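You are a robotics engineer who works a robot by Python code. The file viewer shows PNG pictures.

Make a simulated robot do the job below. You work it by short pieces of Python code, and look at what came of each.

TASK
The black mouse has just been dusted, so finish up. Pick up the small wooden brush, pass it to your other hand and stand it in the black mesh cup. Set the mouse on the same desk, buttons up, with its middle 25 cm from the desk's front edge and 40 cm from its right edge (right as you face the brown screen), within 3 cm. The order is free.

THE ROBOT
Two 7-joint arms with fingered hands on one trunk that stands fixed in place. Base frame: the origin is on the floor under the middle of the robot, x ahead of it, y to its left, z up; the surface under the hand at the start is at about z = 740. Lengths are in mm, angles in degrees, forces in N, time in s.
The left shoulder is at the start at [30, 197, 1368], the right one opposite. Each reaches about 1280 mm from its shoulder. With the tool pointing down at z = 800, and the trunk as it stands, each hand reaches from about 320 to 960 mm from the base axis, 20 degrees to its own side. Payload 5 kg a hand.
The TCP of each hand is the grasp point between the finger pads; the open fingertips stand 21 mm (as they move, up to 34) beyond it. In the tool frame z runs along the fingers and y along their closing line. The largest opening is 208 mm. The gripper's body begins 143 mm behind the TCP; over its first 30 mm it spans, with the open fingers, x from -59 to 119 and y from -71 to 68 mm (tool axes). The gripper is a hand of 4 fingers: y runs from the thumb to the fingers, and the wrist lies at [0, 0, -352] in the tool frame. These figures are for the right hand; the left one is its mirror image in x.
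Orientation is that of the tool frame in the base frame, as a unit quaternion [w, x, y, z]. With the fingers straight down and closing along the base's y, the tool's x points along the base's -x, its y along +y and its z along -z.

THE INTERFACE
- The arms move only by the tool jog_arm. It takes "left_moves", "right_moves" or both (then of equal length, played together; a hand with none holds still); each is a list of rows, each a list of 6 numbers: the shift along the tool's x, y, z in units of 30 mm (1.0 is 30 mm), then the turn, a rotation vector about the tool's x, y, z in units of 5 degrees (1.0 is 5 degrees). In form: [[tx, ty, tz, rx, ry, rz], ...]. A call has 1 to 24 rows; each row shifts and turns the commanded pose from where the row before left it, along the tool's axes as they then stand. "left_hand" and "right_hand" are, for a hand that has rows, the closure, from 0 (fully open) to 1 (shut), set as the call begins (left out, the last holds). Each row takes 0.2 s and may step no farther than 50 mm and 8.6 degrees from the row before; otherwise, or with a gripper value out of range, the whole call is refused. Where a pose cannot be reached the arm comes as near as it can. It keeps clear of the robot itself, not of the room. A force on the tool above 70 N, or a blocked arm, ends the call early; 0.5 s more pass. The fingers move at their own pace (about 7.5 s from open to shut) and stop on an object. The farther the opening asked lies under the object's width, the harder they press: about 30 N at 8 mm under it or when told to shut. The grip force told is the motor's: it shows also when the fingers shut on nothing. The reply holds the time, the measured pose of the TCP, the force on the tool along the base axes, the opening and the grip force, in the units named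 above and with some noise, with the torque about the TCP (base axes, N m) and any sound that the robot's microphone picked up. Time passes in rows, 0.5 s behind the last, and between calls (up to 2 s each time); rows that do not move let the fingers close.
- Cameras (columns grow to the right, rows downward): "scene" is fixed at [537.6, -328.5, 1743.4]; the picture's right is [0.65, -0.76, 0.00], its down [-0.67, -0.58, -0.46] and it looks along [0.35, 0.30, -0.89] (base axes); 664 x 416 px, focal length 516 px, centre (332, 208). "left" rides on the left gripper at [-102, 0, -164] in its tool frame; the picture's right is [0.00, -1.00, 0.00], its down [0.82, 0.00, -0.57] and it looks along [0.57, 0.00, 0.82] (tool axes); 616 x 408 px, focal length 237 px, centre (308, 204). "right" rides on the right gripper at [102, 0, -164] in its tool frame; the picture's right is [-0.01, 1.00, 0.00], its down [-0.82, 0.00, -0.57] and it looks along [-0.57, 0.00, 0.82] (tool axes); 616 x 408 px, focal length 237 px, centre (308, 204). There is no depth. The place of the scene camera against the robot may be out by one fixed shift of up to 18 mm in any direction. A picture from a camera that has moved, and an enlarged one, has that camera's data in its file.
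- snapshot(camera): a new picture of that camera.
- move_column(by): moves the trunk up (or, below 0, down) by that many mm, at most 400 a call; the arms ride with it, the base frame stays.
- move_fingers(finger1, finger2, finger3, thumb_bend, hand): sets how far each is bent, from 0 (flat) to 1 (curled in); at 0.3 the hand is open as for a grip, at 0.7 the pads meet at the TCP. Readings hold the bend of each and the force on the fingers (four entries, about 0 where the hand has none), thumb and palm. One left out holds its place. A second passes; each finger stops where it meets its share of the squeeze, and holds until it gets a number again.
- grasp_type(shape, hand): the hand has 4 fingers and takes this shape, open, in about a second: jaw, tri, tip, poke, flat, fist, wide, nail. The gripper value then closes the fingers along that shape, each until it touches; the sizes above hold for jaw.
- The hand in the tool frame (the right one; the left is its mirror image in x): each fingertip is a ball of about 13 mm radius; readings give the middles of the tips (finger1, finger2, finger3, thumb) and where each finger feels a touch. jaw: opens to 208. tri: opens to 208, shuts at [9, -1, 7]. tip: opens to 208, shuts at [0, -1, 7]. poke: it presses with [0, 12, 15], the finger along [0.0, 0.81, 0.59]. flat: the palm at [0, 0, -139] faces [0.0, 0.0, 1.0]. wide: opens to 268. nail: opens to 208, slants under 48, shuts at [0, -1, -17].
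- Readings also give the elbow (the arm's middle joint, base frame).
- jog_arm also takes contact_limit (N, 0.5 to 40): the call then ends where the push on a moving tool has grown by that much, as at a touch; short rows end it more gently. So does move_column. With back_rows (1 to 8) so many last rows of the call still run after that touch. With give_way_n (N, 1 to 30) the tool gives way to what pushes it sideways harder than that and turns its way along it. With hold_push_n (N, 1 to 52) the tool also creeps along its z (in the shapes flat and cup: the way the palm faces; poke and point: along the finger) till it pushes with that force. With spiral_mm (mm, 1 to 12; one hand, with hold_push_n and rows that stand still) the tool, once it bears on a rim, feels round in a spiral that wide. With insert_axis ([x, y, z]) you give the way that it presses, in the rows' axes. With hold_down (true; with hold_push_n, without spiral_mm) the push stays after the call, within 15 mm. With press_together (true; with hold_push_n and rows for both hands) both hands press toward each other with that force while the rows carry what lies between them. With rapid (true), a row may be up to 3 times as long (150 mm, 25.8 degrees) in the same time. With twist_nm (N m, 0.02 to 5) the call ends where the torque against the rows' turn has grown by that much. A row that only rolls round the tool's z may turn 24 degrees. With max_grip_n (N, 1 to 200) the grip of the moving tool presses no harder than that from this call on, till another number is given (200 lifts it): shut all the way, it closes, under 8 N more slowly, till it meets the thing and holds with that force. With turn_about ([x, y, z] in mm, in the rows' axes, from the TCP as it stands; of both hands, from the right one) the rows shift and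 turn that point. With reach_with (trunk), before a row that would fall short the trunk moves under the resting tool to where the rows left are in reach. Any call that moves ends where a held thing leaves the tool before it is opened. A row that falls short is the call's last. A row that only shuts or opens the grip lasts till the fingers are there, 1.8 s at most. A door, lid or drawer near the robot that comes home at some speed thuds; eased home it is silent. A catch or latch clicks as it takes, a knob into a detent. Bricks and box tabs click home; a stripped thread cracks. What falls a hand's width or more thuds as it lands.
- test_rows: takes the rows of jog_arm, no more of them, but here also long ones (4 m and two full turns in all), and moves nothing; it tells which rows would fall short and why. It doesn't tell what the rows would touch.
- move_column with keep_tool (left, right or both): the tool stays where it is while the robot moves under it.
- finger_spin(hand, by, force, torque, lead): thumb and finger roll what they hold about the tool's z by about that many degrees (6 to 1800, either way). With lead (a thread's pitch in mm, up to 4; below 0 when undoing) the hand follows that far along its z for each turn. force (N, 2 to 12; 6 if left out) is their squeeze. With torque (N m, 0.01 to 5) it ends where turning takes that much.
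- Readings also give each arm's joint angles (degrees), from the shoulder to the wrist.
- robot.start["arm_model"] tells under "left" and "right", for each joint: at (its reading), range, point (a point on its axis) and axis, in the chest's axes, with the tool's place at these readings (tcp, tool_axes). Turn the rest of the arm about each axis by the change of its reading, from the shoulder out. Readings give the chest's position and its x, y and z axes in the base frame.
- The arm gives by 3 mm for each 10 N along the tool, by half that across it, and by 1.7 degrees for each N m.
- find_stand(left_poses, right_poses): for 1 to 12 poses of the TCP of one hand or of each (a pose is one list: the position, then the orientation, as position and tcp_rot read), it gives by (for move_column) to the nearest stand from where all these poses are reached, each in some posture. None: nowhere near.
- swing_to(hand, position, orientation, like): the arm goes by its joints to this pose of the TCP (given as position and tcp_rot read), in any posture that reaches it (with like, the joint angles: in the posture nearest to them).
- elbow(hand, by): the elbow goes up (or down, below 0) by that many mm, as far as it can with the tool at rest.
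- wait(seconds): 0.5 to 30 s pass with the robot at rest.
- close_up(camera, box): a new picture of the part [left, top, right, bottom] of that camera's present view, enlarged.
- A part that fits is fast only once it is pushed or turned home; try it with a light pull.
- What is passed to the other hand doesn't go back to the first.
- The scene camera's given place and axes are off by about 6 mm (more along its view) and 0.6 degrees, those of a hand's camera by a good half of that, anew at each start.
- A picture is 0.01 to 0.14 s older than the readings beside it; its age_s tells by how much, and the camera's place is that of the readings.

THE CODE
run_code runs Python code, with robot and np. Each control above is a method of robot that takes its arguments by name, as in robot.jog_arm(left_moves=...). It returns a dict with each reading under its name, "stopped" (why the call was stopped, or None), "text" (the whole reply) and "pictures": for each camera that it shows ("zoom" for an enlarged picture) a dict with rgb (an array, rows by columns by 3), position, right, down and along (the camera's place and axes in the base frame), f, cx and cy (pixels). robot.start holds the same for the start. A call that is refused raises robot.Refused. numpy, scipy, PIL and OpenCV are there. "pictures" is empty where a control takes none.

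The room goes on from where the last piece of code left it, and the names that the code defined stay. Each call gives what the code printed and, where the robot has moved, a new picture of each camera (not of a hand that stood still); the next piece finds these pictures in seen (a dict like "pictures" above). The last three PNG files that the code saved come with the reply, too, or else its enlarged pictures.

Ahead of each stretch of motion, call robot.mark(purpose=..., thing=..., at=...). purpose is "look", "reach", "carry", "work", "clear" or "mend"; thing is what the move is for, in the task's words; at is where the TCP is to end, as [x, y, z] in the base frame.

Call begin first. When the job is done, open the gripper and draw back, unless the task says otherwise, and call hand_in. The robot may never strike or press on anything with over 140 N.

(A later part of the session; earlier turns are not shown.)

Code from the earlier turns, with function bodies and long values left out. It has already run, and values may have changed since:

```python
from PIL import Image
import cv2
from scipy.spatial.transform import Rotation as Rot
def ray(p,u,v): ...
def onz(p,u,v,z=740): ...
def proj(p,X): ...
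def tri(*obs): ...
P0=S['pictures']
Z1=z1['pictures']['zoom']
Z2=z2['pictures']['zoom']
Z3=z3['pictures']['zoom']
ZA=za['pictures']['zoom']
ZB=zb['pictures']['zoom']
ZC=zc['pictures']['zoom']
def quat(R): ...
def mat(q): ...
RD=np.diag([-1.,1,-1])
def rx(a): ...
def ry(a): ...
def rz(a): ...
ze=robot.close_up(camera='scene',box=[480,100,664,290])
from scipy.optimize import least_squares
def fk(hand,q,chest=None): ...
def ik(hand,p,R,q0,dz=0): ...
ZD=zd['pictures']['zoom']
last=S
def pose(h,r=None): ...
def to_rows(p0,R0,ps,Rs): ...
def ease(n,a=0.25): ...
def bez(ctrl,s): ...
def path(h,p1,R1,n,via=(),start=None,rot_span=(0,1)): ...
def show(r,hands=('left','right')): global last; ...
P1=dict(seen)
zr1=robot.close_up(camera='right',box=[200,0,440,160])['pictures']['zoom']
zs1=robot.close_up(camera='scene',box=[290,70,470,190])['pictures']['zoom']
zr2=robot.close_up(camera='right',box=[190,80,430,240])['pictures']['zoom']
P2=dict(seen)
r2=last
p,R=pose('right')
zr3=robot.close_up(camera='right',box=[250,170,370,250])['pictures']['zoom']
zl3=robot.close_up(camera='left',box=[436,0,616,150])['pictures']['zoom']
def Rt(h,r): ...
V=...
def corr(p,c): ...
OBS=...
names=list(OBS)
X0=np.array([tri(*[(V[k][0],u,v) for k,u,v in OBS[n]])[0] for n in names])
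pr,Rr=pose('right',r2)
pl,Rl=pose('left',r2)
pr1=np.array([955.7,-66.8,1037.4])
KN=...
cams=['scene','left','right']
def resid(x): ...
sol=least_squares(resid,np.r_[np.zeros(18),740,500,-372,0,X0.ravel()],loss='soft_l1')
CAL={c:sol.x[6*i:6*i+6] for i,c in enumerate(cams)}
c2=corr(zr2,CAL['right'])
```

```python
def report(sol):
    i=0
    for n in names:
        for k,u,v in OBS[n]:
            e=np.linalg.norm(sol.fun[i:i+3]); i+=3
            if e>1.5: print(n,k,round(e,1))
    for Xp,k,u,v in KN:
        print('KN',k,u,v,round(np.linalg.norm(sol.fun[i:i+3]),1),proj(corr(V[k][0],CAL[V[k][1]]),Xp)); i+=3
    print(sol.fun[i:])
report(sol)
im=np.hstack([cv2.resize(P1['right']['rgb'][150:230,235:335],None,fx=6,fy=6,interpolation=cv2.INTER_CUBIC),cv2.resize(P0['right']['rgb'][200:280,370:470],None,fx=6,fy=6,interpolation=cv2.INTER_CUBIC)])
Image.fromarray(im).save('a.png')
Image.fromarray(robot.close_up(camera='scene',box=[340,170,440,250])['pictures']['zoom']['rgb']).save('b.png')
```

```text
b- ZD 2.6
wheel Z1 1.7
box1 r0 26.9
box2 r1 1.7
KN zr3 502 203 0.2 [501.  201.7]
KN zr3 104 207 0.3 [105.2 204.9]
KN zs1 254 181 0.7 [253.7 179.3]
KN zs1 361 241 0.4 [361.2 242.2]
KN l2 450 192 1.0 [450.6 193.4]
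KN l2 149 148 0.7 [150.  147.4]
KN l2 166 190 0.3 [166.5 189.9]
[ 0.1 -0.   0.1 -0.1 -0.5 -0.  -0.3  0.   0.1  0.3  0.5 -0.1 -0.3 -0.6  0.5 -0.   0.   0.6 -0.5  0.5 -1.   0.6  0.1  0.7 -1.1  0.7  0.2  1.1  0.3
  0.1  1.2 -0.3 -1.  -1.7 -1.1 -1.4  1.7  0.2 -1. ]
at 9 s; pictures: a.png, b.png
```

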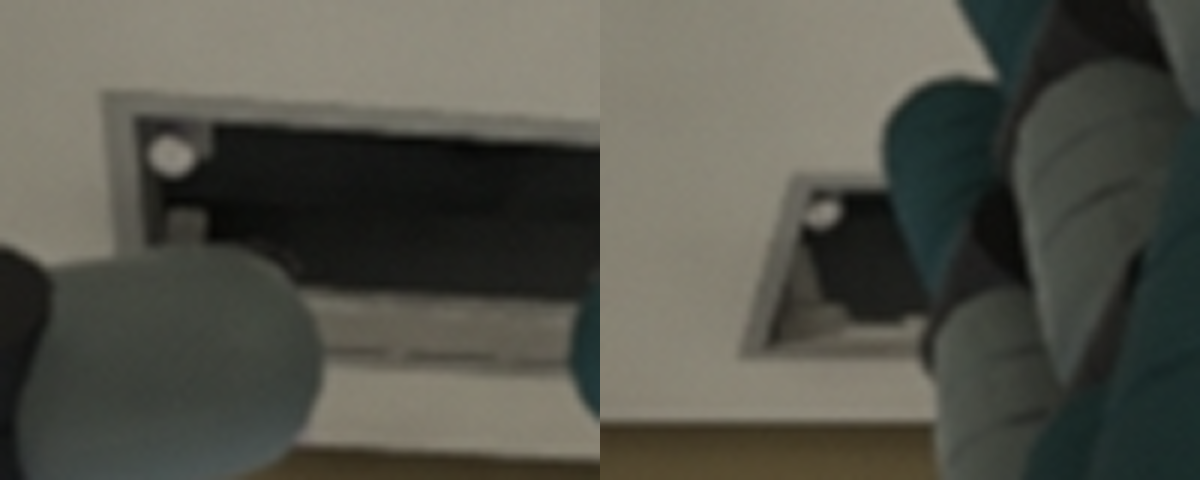

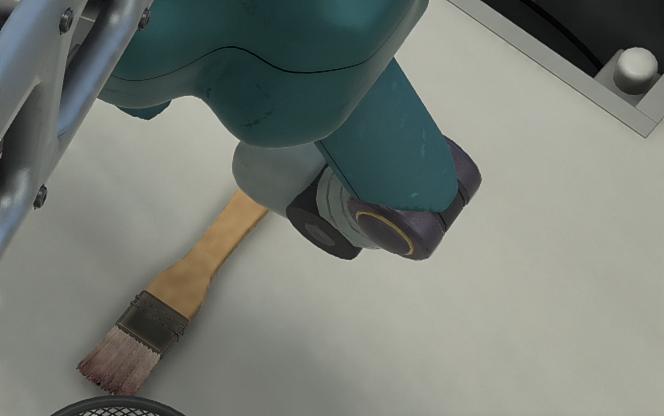

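```python
OBS['box1']=[('ZE',196,211),('r1',252,165.3),('r0',402,228.7)]
OBS['knob']=[('ZE',193,181),('r1',263.7,176),('zs1',569,392),('r0',407,235)]
OBS['b-']=OBS['b-'][1:]
sol=least_squares(resid,sol.x,loss='soft_l1')
CAL={c:sol.x[6*i:6*i+6] for i,c in enumerate(cams)}
with np.printoptions(precision=2): print(CAL,sol.x[18:22],np.sqrt(np.mean(sol.fun**2)))
for n,Xp in zip(names,sol.x[22:].reshape(-1,3)): print(n,Xp)
ZT=sol.x[18]
c2=corr(zr2,CAL['right'])
for n,(u,v) in dict(end=(285,303),neckL=(270,185),neckR=(299,185),wL=(267,275),wR=(303,275),f1=(283,107),f0=(283,57)).items(): print(n,onz(c2,u,v,ZT+6))
cr=corr(P2['right'],CAL['right'])
print('cord',np.array([onz(cr,u,v,ZT+2) for u,v in [(515,137),(490,143),(470,146),(455,149),(445,155),(439,170),(437,190),(445,208)]]))
for lean,roll in [(5,2),(4,2)]:
    R=rz(3.8)@rx(roll)@ry(-lean)@RD; p=np.array([966,-78,ZT-4])
    print([p+R@np.array(t) for t in last['right_fingertips']])
    print(robot.test_rows(right_moves=path('right',p,R,8))['text'],ik('right',p,R,np.array(last['right_joint angles']),-210))
```

```text
{'scene': array([ 7.12,  0.98,  8.82, -0.43,  0.22,  0.12]), 'left': array([ 2.78,  0.81,  0.43,  0.27, -0.1 , -0.21]), 'right': array([-3.78, -2.84, -5.74,  0.37, -0.07, -0.05])} [ 736.39  502.53 -377.21   -0.08] 0.44076960093526696
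end [1027.5  -74.7  743.3]
f1+ [924.2 -69.7 742.8]
f1- [925.2 -92.3 744.7]
f0+ [905.1 -70.8 742. ]
f0- [905.9 -93.7 744.7]
b+ [880.1 -71.3 743.3]
b- [881.6 -96.6 743.8]
wheel [852.9  33.3 766.6]
cross [574.5 106.7 739.5]
box1 [1118.8 -183.3  737.3]
box2 [1116.8  308.7  737.4]
knob [1148.8 -159.8  730.2]
end [1027.8  -75.1  742.4]
neckL [960.6 -85.2 742.4]
neckR [959.7 -72.5 742.4]
wL [1010.4  -84.9  742.4]
wR [1009.1  -67.2  742.4]
f1 [925.3 -81.2 742.4]
f0 [905.9 -82.2 742.4]
cord [[ 926.9  152.   738.4]
 [ 935.6  129.   738.4]
 [ 940.7  108.9  738.4]
 [ 945.5   94.   738.4]
 [ 953.7   86.2  738.4]
 [ 973.9   88.2  738.4]
 [1003.7   98.9  738.4]
 [1033.3  123.3  738.4]]
[array([917.1,  80.4, 751.7]), array([962.5, -50.7, 749.2]), array([990.9,  82.5, 756.7]), array([ 966.5, -110.8,  749.3])]
right max step 16.0 0.5
every row is in reach
right fingertips at the last pose, as now bent (base frame): [[918.0, 81.0, 752.0], [964.0, -50.0, 749.0], [991.0, 85.0, 758.0], [968.0, -109.0, 749.0]] (array([ -3.2,  84.2,   6.3,  26. , -26.2,  68. , -81.4]), np.float64(0.015821342023962175))
[array([917.3,  80.4, 752.4]), array([962.8, -50.7, 749.2]), array([991.2,  82.5, 756.1]), array([ 966.8, -110.8,  749.3])]
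right max step 16.0 0.6
every row is in reach
right fingertips at the last pose, as now bent (base frame): [[918.0, 81.0, 753.0], [964.0, -50.0, 749.0], [992.0, 85.0, 757.0], [968.0, -109.0, 749.0]] (array([ -3.5,  87.7,   6.6,  18.6, -25.8,  72.5, -83.1]), np.float64(0.04341202679932483))
at 9 s; pictures: scene
```

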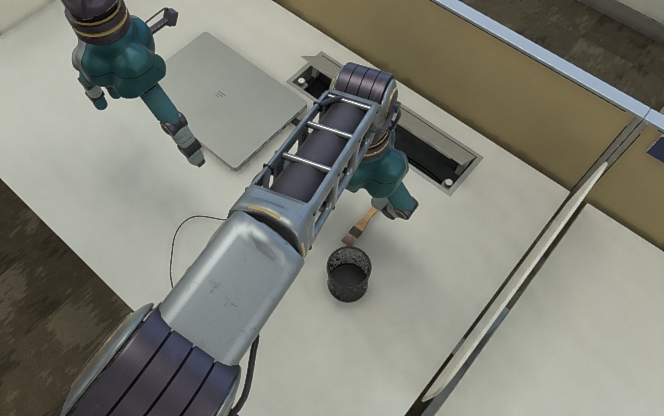

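```python
RG=rz(3.4)@rx(2)@ry(-5)@RD
robot.mark(purpose='reach',thing='small wooden brush',at=[968,-77,735])
show(robot.jog_arm(right_moves=path('right',np.array([968,-77.3,746]),RG,8,via=[[964,-78,785]])),['right'])
z=robot.close_up(camera='right',box=[220,130,400,250])['pictures']['zoom']
```

```text
right max step 13.8 0.5
stopped: None
time: 11.6
right_position: [969.6, -75.9, 745.6]
right_tcp_rot: [0.044, -0.032, 0.998, 0.02]
right_contact_force: [0.3, 0.3, -0.2]
right_torque: [-0.01, -0.01, -0.02]
right_grip_width: 30.9
right_gripper_force: 0.1
right_shape: nail
right_bend: [0.0, 0.7, 0.01, 0.54]
right_finger forces: [0.0, 0.1, 0.0, 0.0, 0.0, 0.1]
right_fingertips: [[37.0, 161.9, -17.0], [0.3, 28.0, -15.9], [-37.0, 159.2, -15.6], [0.1, -32.2, -18.1]]
right_joint angles: [-3.5, 81.0, 6.0, 30.5, -26.1, 66.6, -80.3]
right_elbow: [509.9, -177.2, 1202.0]
right joints allow a turn about the tool's z of: [260.0, -90.0]
trunk travel left (down, up): [-10.0, 480.0]
chest position: [4.4, 0.5, 1157.8]
chest axes: [[1.0, 0.0, -0.0052], [0.0, 1.0, -0.0008], [0.0052, 0.0008, 1.0]]
at 12 s; pictures: scene, right, 045_zoom.png
```

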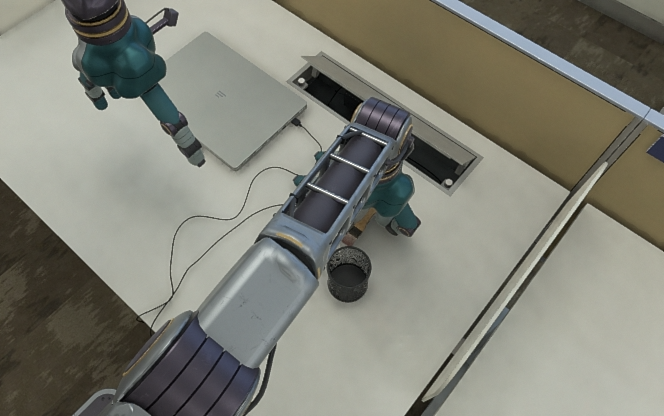

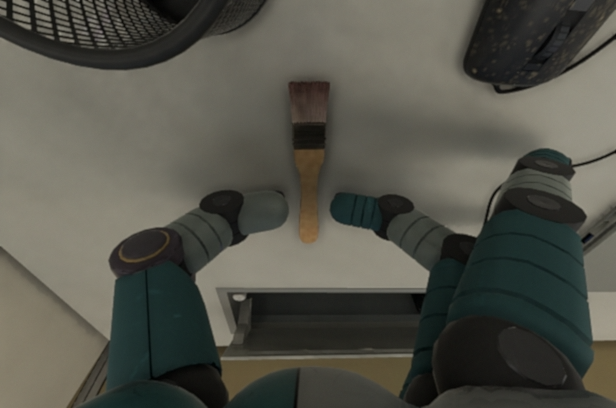

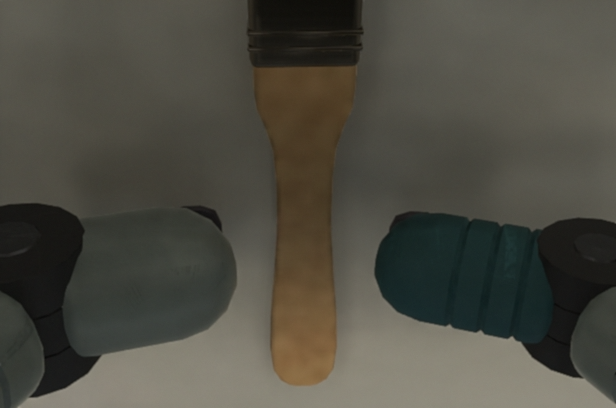

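```python
P3=dict(seen); r3=last
Z6=[0.]*6
show(robot.jog_arm(right_moves=[Z6]*6,hold_push_n=3),['right'])
z=robot.close_up(camera='right',box=[220,130,400,250])['pictures']['zoom']
```

```text
stopped: None
time: 13.3
right_position: [971.0, -76.7, 738.1]
right_tcp_rot: [0.044, -0.032, 0.998, 0.02]
right_contact_force: [0.4, 0.0, 0.0]
right_mean force: [-0.06, 0.04, -0.02]
right_torque: [0.0, 0.02, -0.01]
right_grip_width: 31.1
right_gripper_force: 0.1
right_shape: nail
right_bend: [0.0, 0.7, 0.01, 0.54]
right_finger forces: [0.0, 0.0, 0.1, 0.0, 0.7, 0.0]
right_fingertips: [[37.0, 161.9, -17.0], [0.3, 28.0, -15.9], [-37.0, 159.2, -15.6], [0.1, -32.2, -18.5]]
right_touch: [-, -, -, [4.9, -27.4, -2.9]]
right_joint angles: [-3.4, 82.0, 6.0, 29.1, -26.0, 66.8, -80.6]
right_elbow: [507.1, -172.5, 1190.7]
right joints allow a turn about the tool's z of: [260.0, -90.0]
trunk travel left (down, up): [-10.0, 480.0]
chest position: [4.5, 0.6, 1157.8]
chest axes: [[1.0, 0.0, -0.0053], [0.0, 1.0, -0.0009], [0.0053, 0.0009, 1.0]]
at 13 s; pictures: scene, right, 048_zoom.png
```

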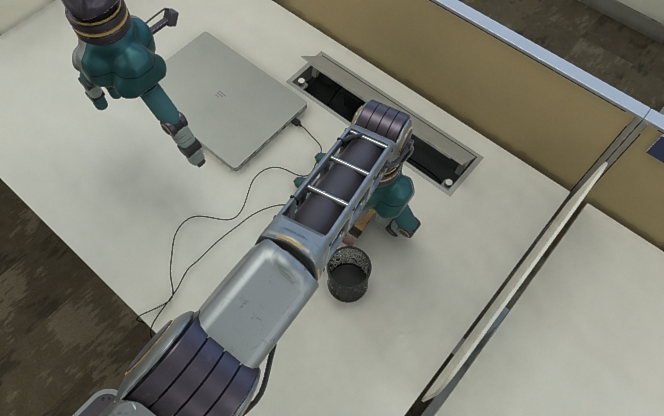

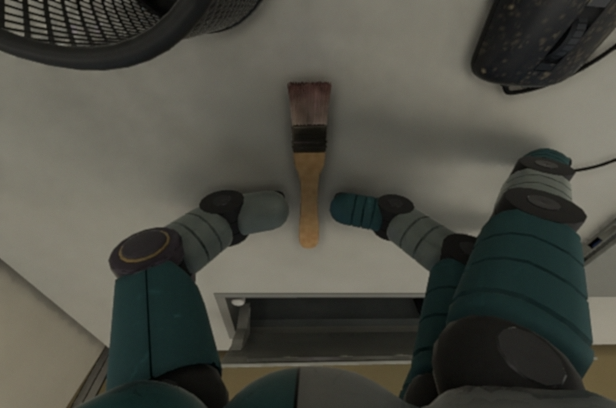

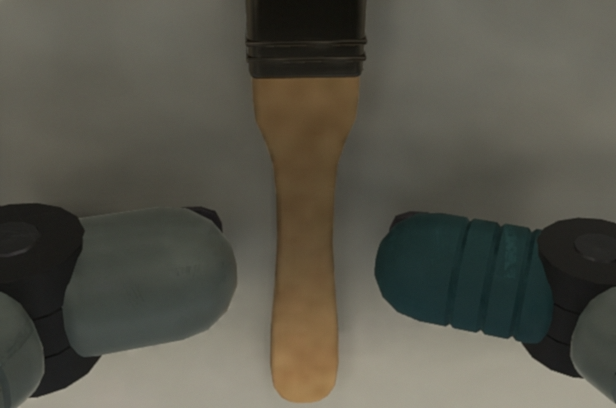

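```python
show(robot.jog_arm(right_moves=[Z6]*3,hold_push_n=3),['right'])
show(robot.jog_arm(right_moves=[Z6]*8,hold_push_n=3,right_hand=1.0,max_grip_n=5),['right'])
z=robot.close_up(camera='right',box=[220,130,400,250])['pictures']['zoom']
```

```text
stopped: None
time: 14.1
right_position: [970.6, -76.3, 738.5]
right_tcp_rot: [0.045, -0.031, 0.998, 0.019]
right_contact_force: [0.1, -1.1, 2.4]
right_mean force: [0.02, -0.59, 2.02]
right_torque: [-0.09, 0.04, -0.01]
right_grip_width: 31.1
right_gripper_force: 0.1
right_shape: nail
right_bend: [0.0, 0.7, 0.01, 0.55]
right_finger forces: [0.0, 0.0, 0.0, 0.0, 2.8, 0.0]
right_fingertips: [[37.0, 161.9, -17.0], [0.3, 28.0, -15.9], [-37.0, 159.2, -15.6], [0.5, -31.4, -18.0]]
right_touch: [-, -, -, [4.5, -28.0, -3.8]]
right_joint angles: [-3.4, 82.0, 6.0, 29.3, -26.1, 66.6, -80.5]
right_elbow: [507.1, -172.5, 1190.7]
right joints allow a turn about the tool's z of: [260.0, -90.0]
trunk travel left (down, up): [-10.0, 480.0]
chest position: [4.3, 0.6, 1157.8]
chest axes: [[1.0, 0.0, -0.0052], [0.0, 1.0, -0.0009], [0.0052, 0.0009, 1.0]]
stopped: None
time: 17.4
right_position: [969.4, -73.7, 741.2]
right_tcp_rot: [0.044, -0.031, 0.998, 0.032]
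right_contact_force: [-0.3, 2.6, 5.1]
right_mean force: [-0.31, 2.21, 4.03]
right_torque: [0.73, 0.13, -0.04]
right_grip_width: 5.0
right_gripper_force: 4.7
right_shape: nail
right_bend: [0.12, 0.74, 0.19, 0.58]
right_finger forces: [3.7, 4.2, 1.4, 0.1, 5.0, 0.0]
right_fingertips: [[37.4, 145.2, -4.9], [-0.1, 12.9, -15.1], [-36.7, 135.1, 1.2], [0.1, -22.4, -18.5]]
right_touch: [[38.0, 144.1, 6.4], [2.3, 3.5, -6.0], [-35.9, 133.9, 12.8], [2.0, -11.6, -5.5]]
right_joint angles: [-2.9, 81.8, 6.8, 29.3, -25.3, 66.8, -81.2]
right_elbow: [510.1, -177.7, 1191.6]
right joints allow a turn about the tool's z of: [260.0, -90.0]
trunk travel left (down, up): [-10.0, 480.0]
chest position: [4.1, 0.8, 1157.8]
chest axes: [[1.0, 0.0, -0.005], [0.0, 1.0, -0.001], [0.005, 0.001, 1.0]]
at 17 s; pictures: scene, right, 052_zoom.png
```

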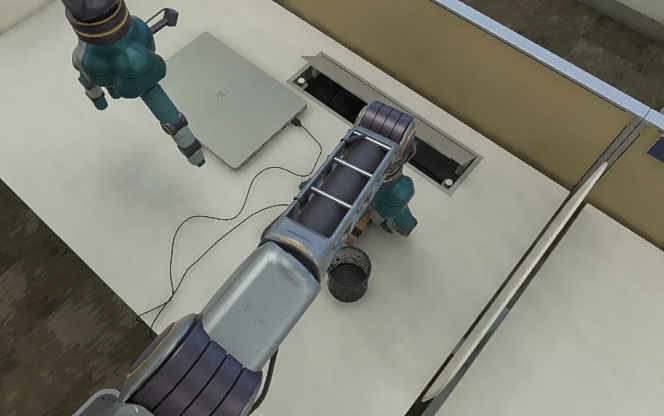

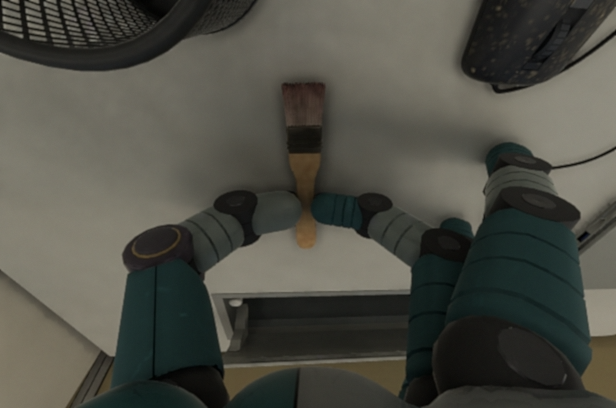

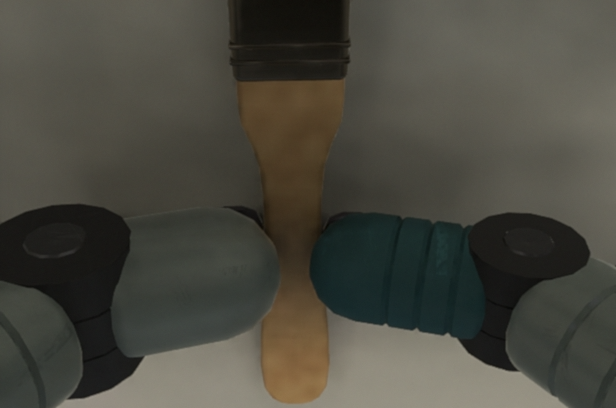

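```python
robot.mark(purpose='carry',thing='small wooden brush',at=[966,-76,790])
p,R=pose('right')
d=R.T@np.array([-0.5,0,8.])/30
show(robot.jog_arm(right_moves=[[*map(float,d),0,0,0]]*6),['right'])
z=robot.close_up(camera='right',box=[190,70,460,250])['pictures']['zoom']
zs=robot.close_up(camera='scene',box=[330,170,440,250])['pictures']['zoom']
```

```text
stopped: None
time: 19.1
right_position: [966.9, -76.2, 786.2]
right_tcp_rot: [0.045, -0.032, 0.998, 0.019]
right_contact_force: [-0.3, -0.3, -0.2]
right_torque: [0.0, 0.0, -0.02]
right_grip_width: 4.9
right_gripper_force: 5.3
right_shape: nail
right_bend: [0.21, 0.74, 0.21, 0.58]
right_finger forces: [0.0, 4.2, 0.0, 0.1, 5.1, 0.1]
right_fingertips: [[36.9, 131.9, 3.2], [-0.1, 12.9, -15.1], [-36.4, 131.2, 2.2], [0.1, -22.4, -18.5]]
right_touch: [-, [2.0, 4.5, -6.1], -, [2.1, -11.0, -4.9]]
right_joint angles: [-4.3, 76.9, 5.9, 34.2, -25.9, 67.3, -79.3]
right_elbow: [505.8, -178.7, 1231.2]
right joints allow a turn about the tool's z of: [260.0, -90.0]
trunk travel left (down, up): [-11.0, 479.0]
chest position: [4.3, 0.6, 1157.8]
chest axes: [[1.0, 0.0, -0.0052], [0.0, 1.0, -0.0008], [0.0052, 0.0008, 1.0]]
at 19 s; pictures: scene, right, 055_zoom.png, 056_zoom.png
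```

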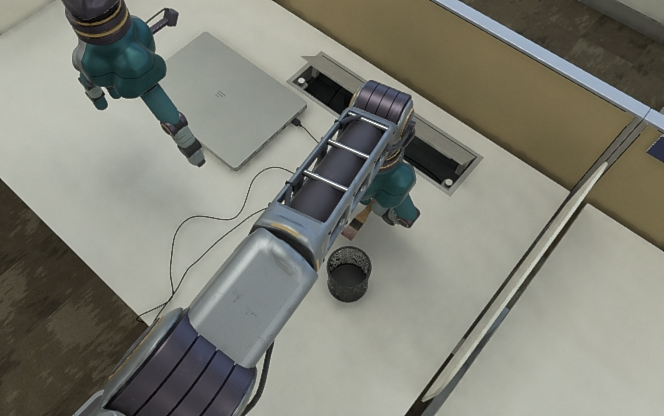

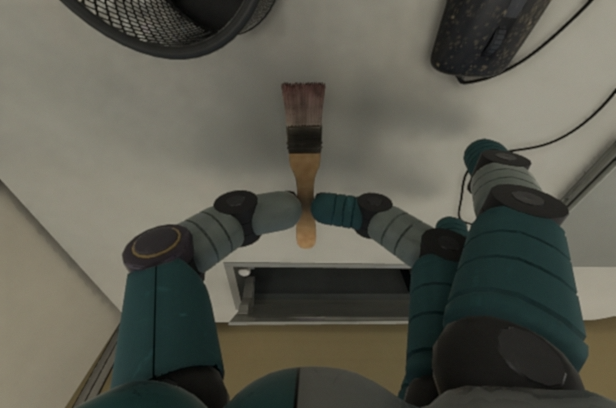

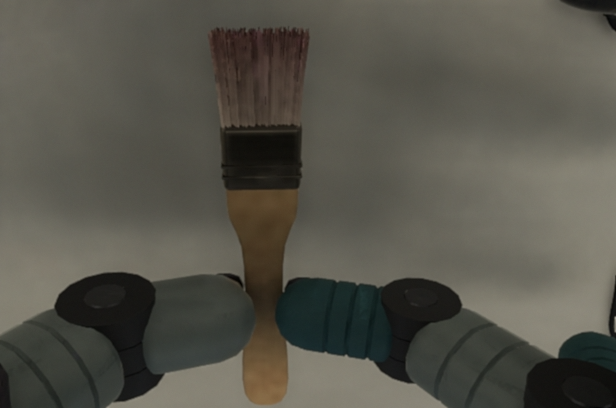

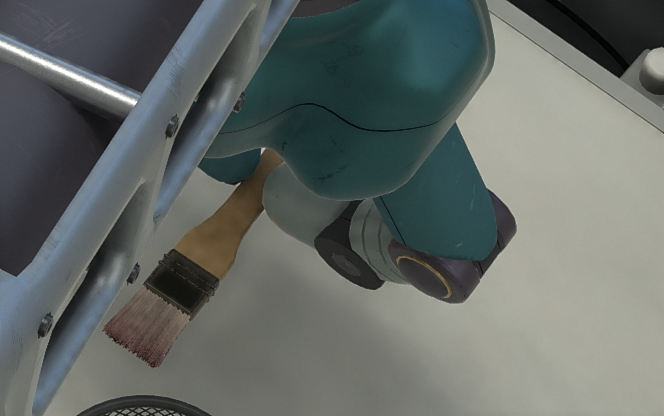

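```python
r4=last; zr4=z; zs4=zs
V.update({'zr4':(zr4,'right'),'zs4':(zs4,'scene')})
OBS.update({'hf1+':[('zr4',299,189),('zs4',172,249)],'hf1-':[('zr4',225,190),('zs4',220,280)],'hf0+':[('zr4',301,127),('zs4',146,283)],'hf0-':[('zr4',220,128),('zs4',194,316)]})
names=list(OBS)
X0=np.array([tri(*[(corr(V[k][0],CAL[V[k][1]]),u,v) for k,u,v in OBS[n]])[0] for n in names])
sol=least_squares(lambda x:np.r_[resid(x),(x[18]-740)/0.7],np.r_[sol.x[:22],X0.ravel()],loss='soft_l1')
CAL={c:sol.x[6*i:6*i+6] for i,c in enumerate(cams)}
with np.printoptions(precision=2): print(CAL,sol.x[18:22],np.sqrt(np.mean(sol.fun**2)))
XP=dict(zip(names,sol.x[22:].reshape(-1,3)))
p,R=pose('right')
for n in names: print(n,XP[n],R.T@(XP[n]-p) if n[0]=='h' else '')
# cup rim: circle fit to outer rim outline in three views
rim={'Z1':[(338,277),(409,212),(481,275),(410,348),(357,232),(461,230),(358,324),(462,324)],'Z2':[(391,277),(515,161),(558,200),(430,319),(440,193),(520,275)],'zr1':[(150,70),(60,0),(100,52),(200,49)]}
def cres(x):
    r=[]
    for k,pts in rim.items():
        c=corr(V[k][0],CAL[V[k][1]])
        for u,v in pts:
            o,d=ray(c,u,v); th=np.linspace(0,2*np.pi,1440); C=np.stack([x[0]+x[3]*np.cos(th),x[1]+x[3]*np.sin(th),x[2]+0*th],1)
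            dist=np.linalg.norm(np.cross(C-o,d),axis=1).min(); sg=np.sign(np.linalg.norm(onz(c,u,v,x[2])[:2]-x[:2])-x[3]); r.append(sg*dist-2.2)
    return r
cs=least_squares(cres,[818,-138,833,37],diff_step=1e-4); print('cup',cs.x,cs.fun)
```

```text
{'scene': array([ 7.09,  1.11,  9.61, -0.41,  0.21,  0.22]), 'left': array([ 2.73,  0.79, -0.  ,  0.18, -0.05, -0.17]), 'right': array([-3.74, -2.36, -6.74,  0.41, -0.07, -0.03])} [ 739.58  503.56 -376.02   -0.13] 0.4388591409020218
end [1026.7  -74.7  744.6] 
f1+ [923.4 -69.7 744.5] 
f1- [924.4 -92.2 746.4] 
f0+ [904.4 -70.7 743.7] 
f0- [905.2 -93.6 746.5] 
b+ [879.4 -71.2 745.1] 
b- [880.9 -96.5 745.6] 
wheel [852.5  33.4 767.8] 
cross [574.9 106.7 742.4] 
box1 [1116.6 -183.4  740.3] 
box2 [1115.2  306.8  740.5] 
knob [1147.8 -159.8  731.2] 
hf1+ [917.9 -72.8 796.2] [ 47.5   7.  -14.2]
hf1- [920.6 -94.8 793.8] [ 46.5 -15.2 -12.4]
hf0+ [901.5 -73.3 791.2] [ 64.3   7.4 -10.7]
hf0- [902.7 -96.3 791.6] [ 64.6 -15.7 -11.9]
cup [ 819.4 -140.   834.2   39. ] [ 0.1 -0.5  0.1  0.9  0.1  1.1 -0.4 -0.6 -0.6 -0.2 -0.3  0.2  0.6  0.3  0.  -0.7  0.2 -0.2]
at 19 s; pictures: none, as the robot has not moved
```

```python
a=np.radians(45)
RA=np.array([[0,np.cos(a),np.sin(a)],[1,0,0],[0,np.sin(a),-np.cos(a)]]).T
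pA=np.array([820,-100,975.])
fer_A=np.array([56.5,-4.1,-8.7]); dir_A=np.array([np.cos(np.radians(4)),0,-np.sin(np.radians(4))])
zB=-RA@dir_A; xB=np.array([-1.,0,0]); RB=np.array([xB,np.cross(zB,xB),zB]).T
pB=pA+RA@fer_A-RB@np.array([0,-1,7]); pB0=pB-75*zB
print(pB,pB0,RB)
rowsA=path('right',pA,RA,24,via=[[962,-78,960]],rot_span=(0.1,1))
rowsB=path('left',pB0,RB,24,via=[[800,170,1110]])
print(robot.test_rows(right_moves=rowsA,left_moves=rowsB)['text'])
qa=ik('right',pA,RA,np.array(last['right_joint angles']),-210);qb=ik('left',pB,RB,np.array(last['left_joint angles']),-210)
print(qa,qb,ik('left',np.array([819,-140,860]),RD,qb[0],-210))
c=np.array(last['chest position'])
print(fk('right',qa[0],c)[2],fk('left',qb[0],c)[2])
def roll_out(h,rows):
    p,R=pose(h); out=[]
    for r in rows:
        p=p+R@np.array(r[:3])*30; R=R@Rot.from_rotvec(np.radians(np.array(r[3:])*5)).as_matrix(); out.append((p,R))
    return out
ptsA=np.array([[90,-4,-11],[-58,-4,0],[37,145,16],[-37,145,16],[0,-90,-40],[119,0,-150],[0,0,0]])
for (p,R),(p2,R2) in list(zip(roll_out('right',rowsA),roll_out('left',rowsB)))[::2]:
    W=ptsA@R.T+p; print(p,W[0],W[1],W[2],W[4],'| B',p2)
```

```text
[ 815.9  -60.9 1025.7] [ 815.9  -11.6 1082.3] [[-1.   0.   0. ]
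 [ 0.   0.8 -0.7]
 [ 0.  -0.7 -0.8]]
right max step 14.9 6.3
left max step 21.5 2.3
right hand would fall short: row 7, 8, 9, 10 (row 7: the arm is stretched; short by 9.0 mm and 4.0 degrees; another posture of the arm reaches the last pose; with reach_with the robot looks for a place from which the rows are in reach)
left fingertips at the last pose, as now bent (base frame): [[852.0, 69.0, 1002.0], [815.0, 69.0, 1002.0], [778.0, 69.0, 1002.0], [815.0, -108.0, 1159.0]]
right fingertips at the last pose, as now bent (base frame): [[952.0, -70.0, 999.0], [833.0, -109.0, 986.0], [952.0, -123.0, 947.0], [798.0, -111.0, 988.0]]
(array([ 12.6,  49.1,   7.1,  68.8,  21. ,  67.3, -16.8]), np.float64(0.00845332776661512)) (array([ 2.6, 48.2, 13.9, 71.3, 12.2, 59.5, 90.4]), np.float64(0.00308209905138411)) (array([-27. ,  68.9,  -9.2,  53.6, -10.8,  66.2, 118.2]), np.float64(0.007457078346081512))
[[  27.9 -134.6  992.3]
 [  27.9 -195.7 1159.5]
 [ 133.8 -250.1 1239.7]
 [ 409.4 -366.7 1396. ]
 [ 553.4 -373.8 1364.2]
 [ 818.5 -348.3 1225.5]
 [ 818.5 -298.8 1176. ]] [[  27.9  137.1  992.3]
 [  27.9  198.1 1159.6]
 [ 134.8  235.5 1247.7]
 [ 412.8  303.5 1427. ]
 [ 555.8  272.5 1406.8]
 [ 814.4  170.9 1292.9]
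 [ 814.3  125.  1240.1]]
[966.9 -76.2 787.4] [876.7 -86.2 790. ] [1024.8  -76.6  792.6] [922.   66.7 773.2] [ 969.2 -167.6  824.1] | B [773.4 316.7 925. ]
[966.4 -76.3 797.3] [876.3 -86.4 800. ] [1024.3  -76.7  802.5] [921.6  66.6 783.1] [ 968.8 -167.7  834. ] | B [775.  307.7 936. ]
[964.8 -76.7 817.1] [874.5 -84.4 820.8] [1022.7  -78.7  821.5] [923.5  67.5 805.1] [ 965.2 -168.5  852.7] | B [778.3 289.  957.5]
[960.4 -77.6 845.2] [870.7 -69.7 856.8] [1017.2  -89.9  844.1] [944.9  72.1 846.8] [ 947.1 -170.7  874.4] | B [783.  260.3 986.8]
[952.5 -79.  873.9] [867.1 -56.1 894.6] [1005.6 -101.2  866.3] [965.6  70.4 887.4] [ 924.4 -170.3  897.6] | B [ 788.   228.  1014.7]
[940.4 -81.  901. ] [862.9 -44.9 931.5] [ 987.7 -111.7  886.7] [982.5  61.8 923.5] [ 897.7 -167.5  920.9] | B [ 793.   193.  1039.2]
[923.6 -83.7 925.3] [857.1 -37.  965.7] [ 962.9 -121.1  904.4] [993.5  46.6 953.6] [ 867.3 -162.5  943.2] | B [ 798.1  155.4 1059.3]
[902.1 -87.2 945.4] [849.1 -32.9 995.2] [ 931.8 -129.1  918.3] [997.3  25.4 975.8] [ 833.6 -155.7  963.2] | B [ 803.   115.4 1074.3]
[876.7 -91.2 960.3] [ 839.1  -32.7 1018.7] [ 895.6 -135.3  927.5] [993.5  -0.7 989.1] [ 798.3 -147.4  979.8] | B [ 807.6   73.7 1083.3]
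[850.1 -95.3 969.6] [ 828.5  -36.3 1035.1] [ 858.1 -139.2  932.3] [983.2 -29.2 993.4] [ 764.7 -138.6  992.5] | B [ 811.8   32.8 1085.9]
[830.9 -98.3 973.6] [ 820.6  -40.9 1043.1] [ 831.2 -140.6  933.7] [972.4 -50.3 992. ] [ 742.2 -132.   999.7] | B [ 814.5    4.3 1084.4]
[821.2 -99.8 974.9] [ 816.5  -43.7 1046.1] [ 817.7 -141.   934. ] [965.9 -61.2 990.1] [ 731.3 -128.7 1002.9] | B [ 815.7   -9.9 1082.6]
at 19 s; pictures: scene
```

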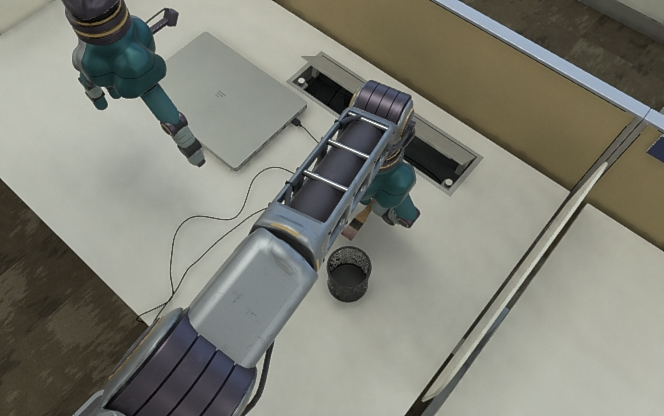

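```python
rowsA=path('right',pA,RA,24,via=[[915,-68,925]],rot_span=(0.12,1))
t=robot.test_rows(right_moves=rowsA,left_moves=rowsB)['text'];print(t)
CUP=np.array([819.4,-140,836.5])
def cupdist(W):
    dr=np.maximum(0,np.linalg.norm(W[:,:2]-CUP[:2],axis=1)-42); dz=np.maximum(0,W[:,2]-CUP[2]); return np.hypot(dr,dz)
pp=np.vstack([ptsA,[[90,-17,-8],[0,-35,-3],[0,-60,-15]]])
cl=np.array([cupdist(pp@R.T+p) for p,R in roll_out('right',rowsA)]).min(0);print(cl)
assert t.startswith('every row') and cl.min()>15
robot.mark(purpose='carry',thing='small wooden brush',at=pA.tolist())
robot.grasp_type(shape='tip',hand='left')
show(robot.jog_arm(right_moves=rowsA,left_moves=rowsB,left_hand=0.8))
zl5=robot.close_up(camera='left',box=[190,70,430,230])['pictures']['zoom']
zs5=robot.close_up(camera='scene',box=[220,90,400,210])['pictures']['zoom']
zr5=robot.close_up(camera='right',box=[190,70,460,250])['pictures']['zoom']
```

```text
right max step 13.7 6.5
every row is in reach
left fingertips at the last pose, as now bent (base frame): [[852.0, 69.0, 1002.0], [815.0, 69.0, 1002.0], [778.0, 69.0, 1002.0], [815.0, -108.0, 1159.0]]
right fingertips at the last pose, as now bent (base frame): [[951.0, -71.0, 999.0], [832.0, -109.0, 986.0], [951.0, -124.0, 947.0], [797.0, -111.0, 988.0]]
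[ 30.1  79.4 185.4 146.3  67.6  89.9  89.1  21.7  63.2  56.9]
stopped: None
time: 26.0
left_position: [815.4, -14.5, 1083.3]
left_tcp_rot: [0.003, -0.001, 0.937, -0.35]
left_contact_force: [0.0, -1.0, -0.3]
left_torque: [0.04, 0.0, 0.03]
left_grip_width: 40.1
left_gripper_force: 0.1
left_shape: tip
left_bend: [0.0, 0.62, 0.0, 0.62]
left_finger forces: [0.0, 0.0, 0.1, 0.1, 0.0, 0.1]
left_fingertips: [[-37.0, 164.2, -20.2], [0.7, 34.4, 9.0], [36.0, 164.2, -20.1], [0.7, -35.1, 5.6]]
left_joint angles: [2.2, 42.6, 10.2, 70.7, 15.3, 65.4, 88.9]
left_elbow: [383.9, 310.3, 1459.3]
right_position: [819.3, -98.0, 974.2]
right_tcp_rot: [-0.271, 0.653, 0.654, 0.27]
right_contact_force: [-0.9, 0.2, -0.2]
right_torque: [-0.03, -0.01, 0.03]
right_grip_width: 4.1
right_gripper_force: 4.9
right_shape: nail
right_bend: [0.21, 0.74, 0.21, 0.59]
right_finger forces: [0.1, 5.4, 0.0, 0.0, 5.5, 0.1]
right_fingertips: [[36.9, 131.4, 2.9], [-0.1, 12.9, -15.1], [-37.6, 132.0, 3.4], [0.0, -21.3, -18.6]]
right_touch: [-, [-0.7, 3.8, -4.7], -, [-1.8, -10.5, -3.9]]
right_joint angles: [17.5, 48.7, 16.3, 70.4, 14.0, 65.5, -12.7]
right_elbow: [407.9, -391.1, 1387.7]
left joints allow a turn about the tool's z of: [300.0, -90.0]
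right joints allow a turn about the tool's z of: [200.0, -200.0]
trunk travel left (down, up): [-11.0, 479.0]
chest position: [6.2, 0.5, 1156.7]
chest axes: [[1.0, 0.0, -0.0049], [0.0, 1.0, 0.0004], [0.0049, -0.0004, 1.0]]
at 26 s; pictures: scene, right, left, 063_zoom.png, 064_zoom.png, 065_zoom.png
```

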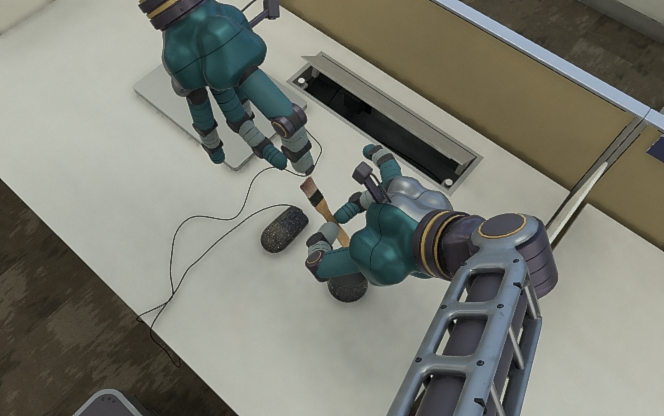

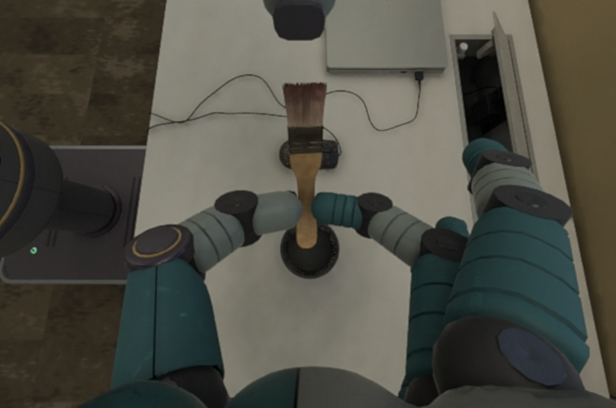

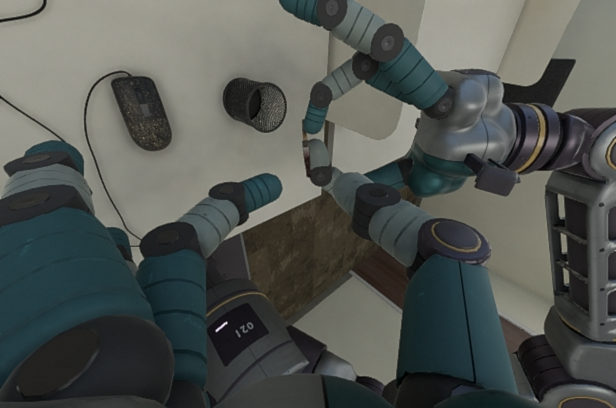

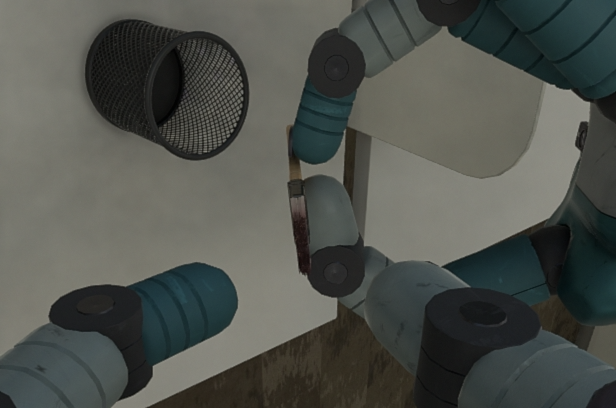

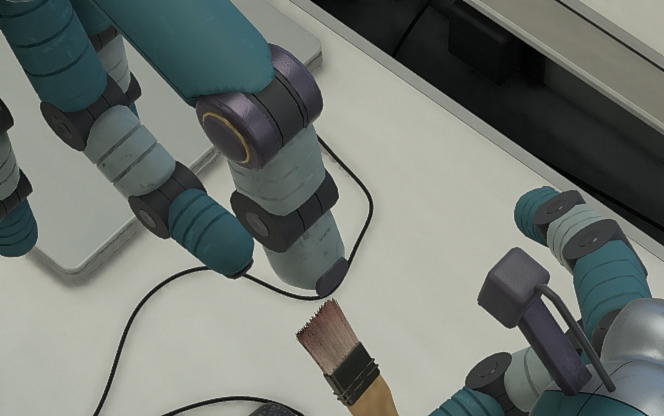

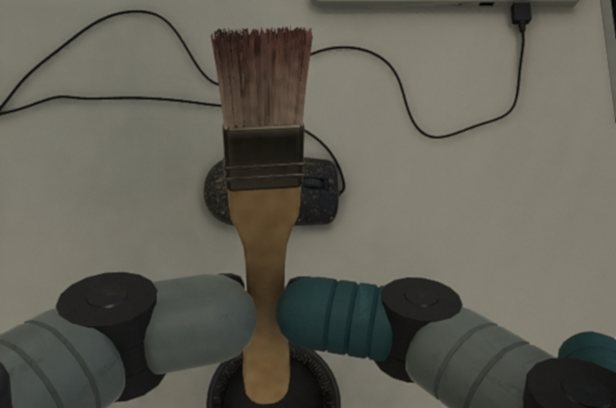

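```python
P5=dict(seen); r5=last
cs_,cr_,cl_=corr(zs5,CAL['scene']),corr(zr5,CAL['right']),corr(zl5,CAL['left'])
pl,Rl=pose('left'); pr,Rr=pose('right')
pts={'f0-':tri((cs_,324,375),(cr_,223,127)),'f0+':tri((cs_,360,343),(cr_,304,126)),'f1-':tri((cs_,345,406),(cr_,228,191)),'f1+':tri((cs_,380,374),(cr_,302,187)),
     'b-':tri((cs_,296,335),(cr_,212,32)),'b+':tri((cs_,333,299),(cr_,313,28)),'end':tri((cr_,266,404),(cl_,290,125))}
for n,(X,e) in pts.items(): print(n,X,e,'in left',Rl.T@(X-pl),'in right',Rr.T@(X-pr),proj(cl_,X))
for t in last['left_fingertips']: print(proj(cl_,pl+Rl@np.array(t)))
o,d=ray(cl_,295,187); o=Rl.T@(o-pl); d=Rl.T@d; print('ferrule near edge',o+d*(-12-o[0])/d[0])
o,d=ray(cl_,303,270); o=Rl.T@(o-pl); d=Rl.T@d; print('bristle far corner',o+d*(12-o[0])/d[0])
print('cup',proj(cl_,CUP-[0,0,2]),proj(corr(P5['right'],CAL['right']),CUP))
```

```text
f0- [ 803.   -62.9 1032.5] [0.5 0.5] in left [12.9 -3.2 70. ] in right [ 66.  -16.3 -16.4] [306.5 249. ]
f0+ [ 824.9  -64.6 1034.8] [0.1 0.1] in left [-9.1 -6.  69.5] in right [ 66.5   5.6 -19.3] [313.9 200.4]
f1- [ 803.2  -74.8 1016.8] [0.7 0.7] in left [12.8 -1.9 89.7] in right [ 46.5 -16.1 -13.7] [303.7 229.7]
f1+ [ 825.1  -75.8 1019.2] [0.4 0.4] in left [-9.1 -4.3 88.6] in right [ 47.5   5.8 -16.2] [309.4 183.7]
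b- [ 802.1  -48.3 1052.3] [0.8 0.8] in left [13.6 -5.2 45.5] in right [ 90.3 -17.2 -20.1] [311.6 278.2]
b+ [ 826.5  -47.9 1052.2] [0.3 0.3] in left [-10.8  -4.9  45.5] in right [ 90.5   7.2 -19.8] [311.6 220.2]
end [ 817.1 -139.5  927.7] [3.8 3.8] in left [ -0.4   7.6 199.4] in right [-62.2  -2.3   3.5] [288.3 131.6]
[-342.1  223.1]
[193.8 296.1]
[-207.3  432.1]
[404.2 302.9]
ferrule near edge [-12.    1.7  76.6]
bristle far corner [12.  -1.8 49.3]
cup [202.2  99. ] [311.5 249.7]
at 26 s; pictures: none, as the robot has not moved
```

```python
pB=pl+Rl@np.array([1.3,1.0,69.5]); RB=Rl@rx(-3)
robot.mark(purpose='reach',thing='small wooden brush',at=pB.tolist())
show(robot.jog_arm(left_moves=path('left',pB,RB,8),left_hand=0.87,max_grip_n=8))
zl6=robot.close_up(camera='left',box=[230,120,390,240])['pictures']['zoom']
zs6=robot.close_up(camera='scene',box=[260,150,380,230])['pictures']['zoom']
zr6=robot.close_up(camera='right',box=[190,70,460,250])['pictures']['zoom']
```

```text
left max step 11.6 0.5
stopped: None
time: 28.6
left_position: [814.1, -60.1, 1032.0]
left_tcp_rot: [0.002, 0.0, 0.946, -0.325]
left_contact_force: [-0.3, 0.0, 0.4]
left_torque: [-0.02, -0.02, 0.02]
left_grip_width: 27.6
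left_gripper_force: 0.0
left_shape: tip
left_bend: [0.0, 0.65, 0.0, 0.65]
left_finger forces: [0.0, 0.1, 0.1, 0.0, 0.0, 0.0]
left_fingertips: [[-37.0, 164.2, -20.2], [-0.1, 26.5, 7.4], [36.0, 164.2, -20.1], [-0.3, -29.2, 4.9]]
left_joint angles: [-1.7, 45.7, 8.6, 72.8, 13.5, 59.7, 90.8]
left_elbow: [403.0, 284.6, 1448.1]
right_position: [819.3, -98.5, 974.0]
right_tcp_rot: [-0.271, 0.653, 0.654, 0.27]
right_contact_force: [-0.1, 0.3, 0.5]
right_torque: [-0.02, -0.01, 0.0]
right_grip_width: 4.1
right_gripper_force: 4.8
right_shape: nail
right_bend: [0.21, 0.74, 0.21, 0.59]
right_finger forces: [0.1, 5.3, 0.0, 0.0, 5.7, 0.0]
right_fingertips: [[36.9, 131.4, 2.9], [-0.1, 12.9, -15.1], [-37.6, 132.0, 3.4], [0.0, -21.3, -18.6]]
right_touch: [-, [-1.4, 3.4, -5.1], -, [-1.7, -10.9, -3.5]]
right_joint angles: [17.5, 48.7, 16.3, 70.5, 14.0, 65.4, -12.8]
right_elbow: [399.9, -391.7, 1390.6]
left joints allow a turn about the tool's z of: [300.0, -90.0]
trunk travel left (down, up): [-11.0, 479.0]
chest position: [6.3, 0.2, 1156.7]
chest axes: [[1.0, 0.0, -0.005], [0.0, 1.0, 0.0006], [0.005, -0.0006, 1.0]]
at 29 s; pictures: scene, left, 068_zoom.png, 069_zoom.png, 070_zoom.png
```

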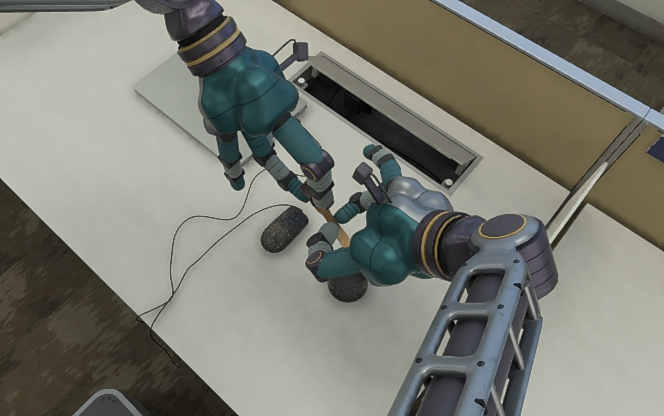

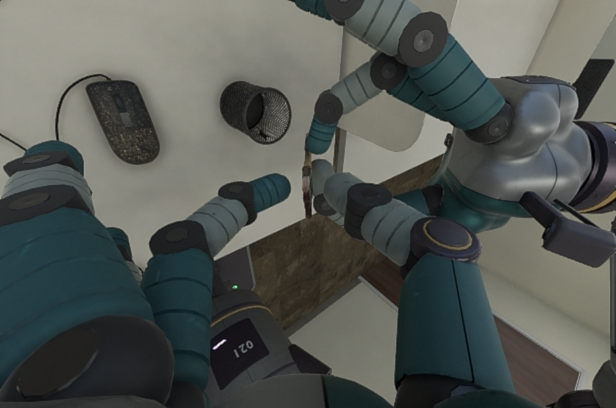

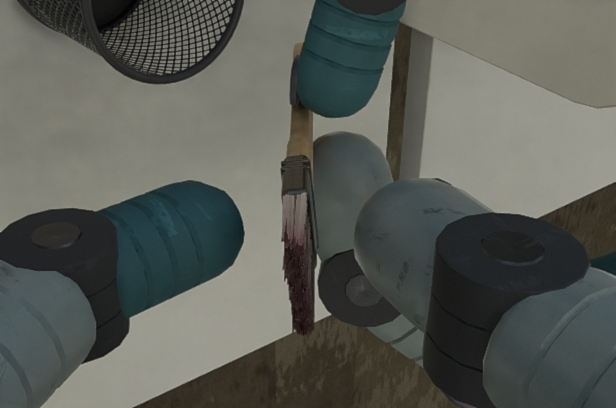

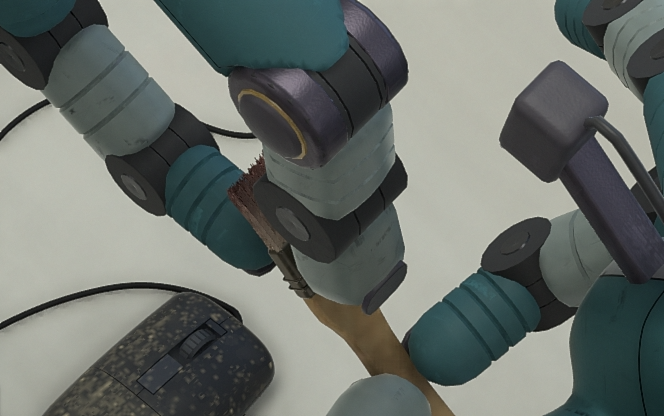

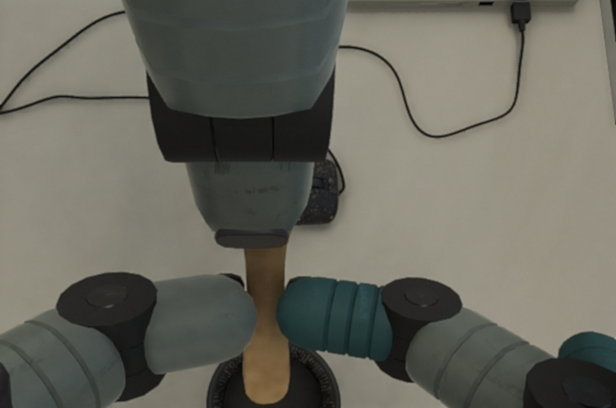

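```python
P6=dict(seen); r6=last
show(robot.jog_arm(left_moves=[[-1.5/30,0,0,0,0,0]]+[Z6]*4,left_hand=1.0,max_grip_n=8))
zl7=robot.close_up(camera='left',box=[230,120,390,240])['pictures']['zoom']
zs7=robot.close_up(camera='scene',box=[260,150,380,230])['pictures']['zoom']
```

```text
stopped: None
time: 30.0
left_position: [814.8, -58.1, 1032.0]
left_tcp_rot: [0.002, 0.0, 0.946, -0.325]
left_contact_force: [0.3, -0.4, 0.4]
left_mean force: [-0.11, 0.11, -0.1]
left_torque: [-0.01, 0.0, 0.02]
left_grip_width: 4.6
left_gripper_force: 8.3
left_shape: tip
left_bend: [0.0, 0.7, 0.0, 0.68]
left_finger forces: [0.0, 2.1, 0.0, 0.0, 1.8, 0.0]
left_fingertips: [[-36.2, 162.6, -18.4], [0.1, 12.5, 8.0], [37.5, 163.4, -19.7], [-0.4, -19.0, 5.0]]
left_touch: [-, [-0.9, 1.8, 7.2], -, [1.0, -5.3, 6.2]]
left_joint angles: [-1.7, 45.8, 8.5, 72.4, 13.5, 59.9, 90.8]
left_elbow: [399.8, 285.8, 1448.4]
right_position: [819.3, -98.5, 974.1]
right_tcp_rot: [-0.271, 0.653, 0.654, 0.27]
right_contact_force: [0.2, 0.1, 0.0]
right_mean force: [0.11, -0.14, -0.37]
right_torque: [0.02, 0.01, -0.02]
right_grip_width: 4.1
right_gripper_force: 5.2
right_shape: nail
right_bend: [0.21, 0.74, 0.21, 0.59]
right_finger forces: [0.0, 5.8, 0.1, 0.1, 5.6, 0.0]
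right_fingertips: [[36.9, 131.4, 2.9], [-0.1, 12.9, -15.1], [-37.6, 132.0, 3.4], [0.0, -21.3, -18.6]]
right_touch: [-, [-1.9, 4.2, -5.1], -, [-1.9, -10.1, -4.3]]
right_joint angles: [17.5, 48.7, 16.3, 70.5, 14.0, 65.4, -12.8]
right_elbow: [399.9, -391.7, 1390.6]
left joints allow a turn about the tool's z of: [300.0, -90.0]
trunk travel left (down, up): [-11.0, 479.0]
chest position: [6.3, 0.2, 1156.7]
chest axes: [[1.0, 0.0, -0.005], [0.0, 1.0, 0.0006], [0.005, -0.0006, 1.0]]
at 30 s; pictures: scene, left, 073_zoom.png, 074_zoom.png
```

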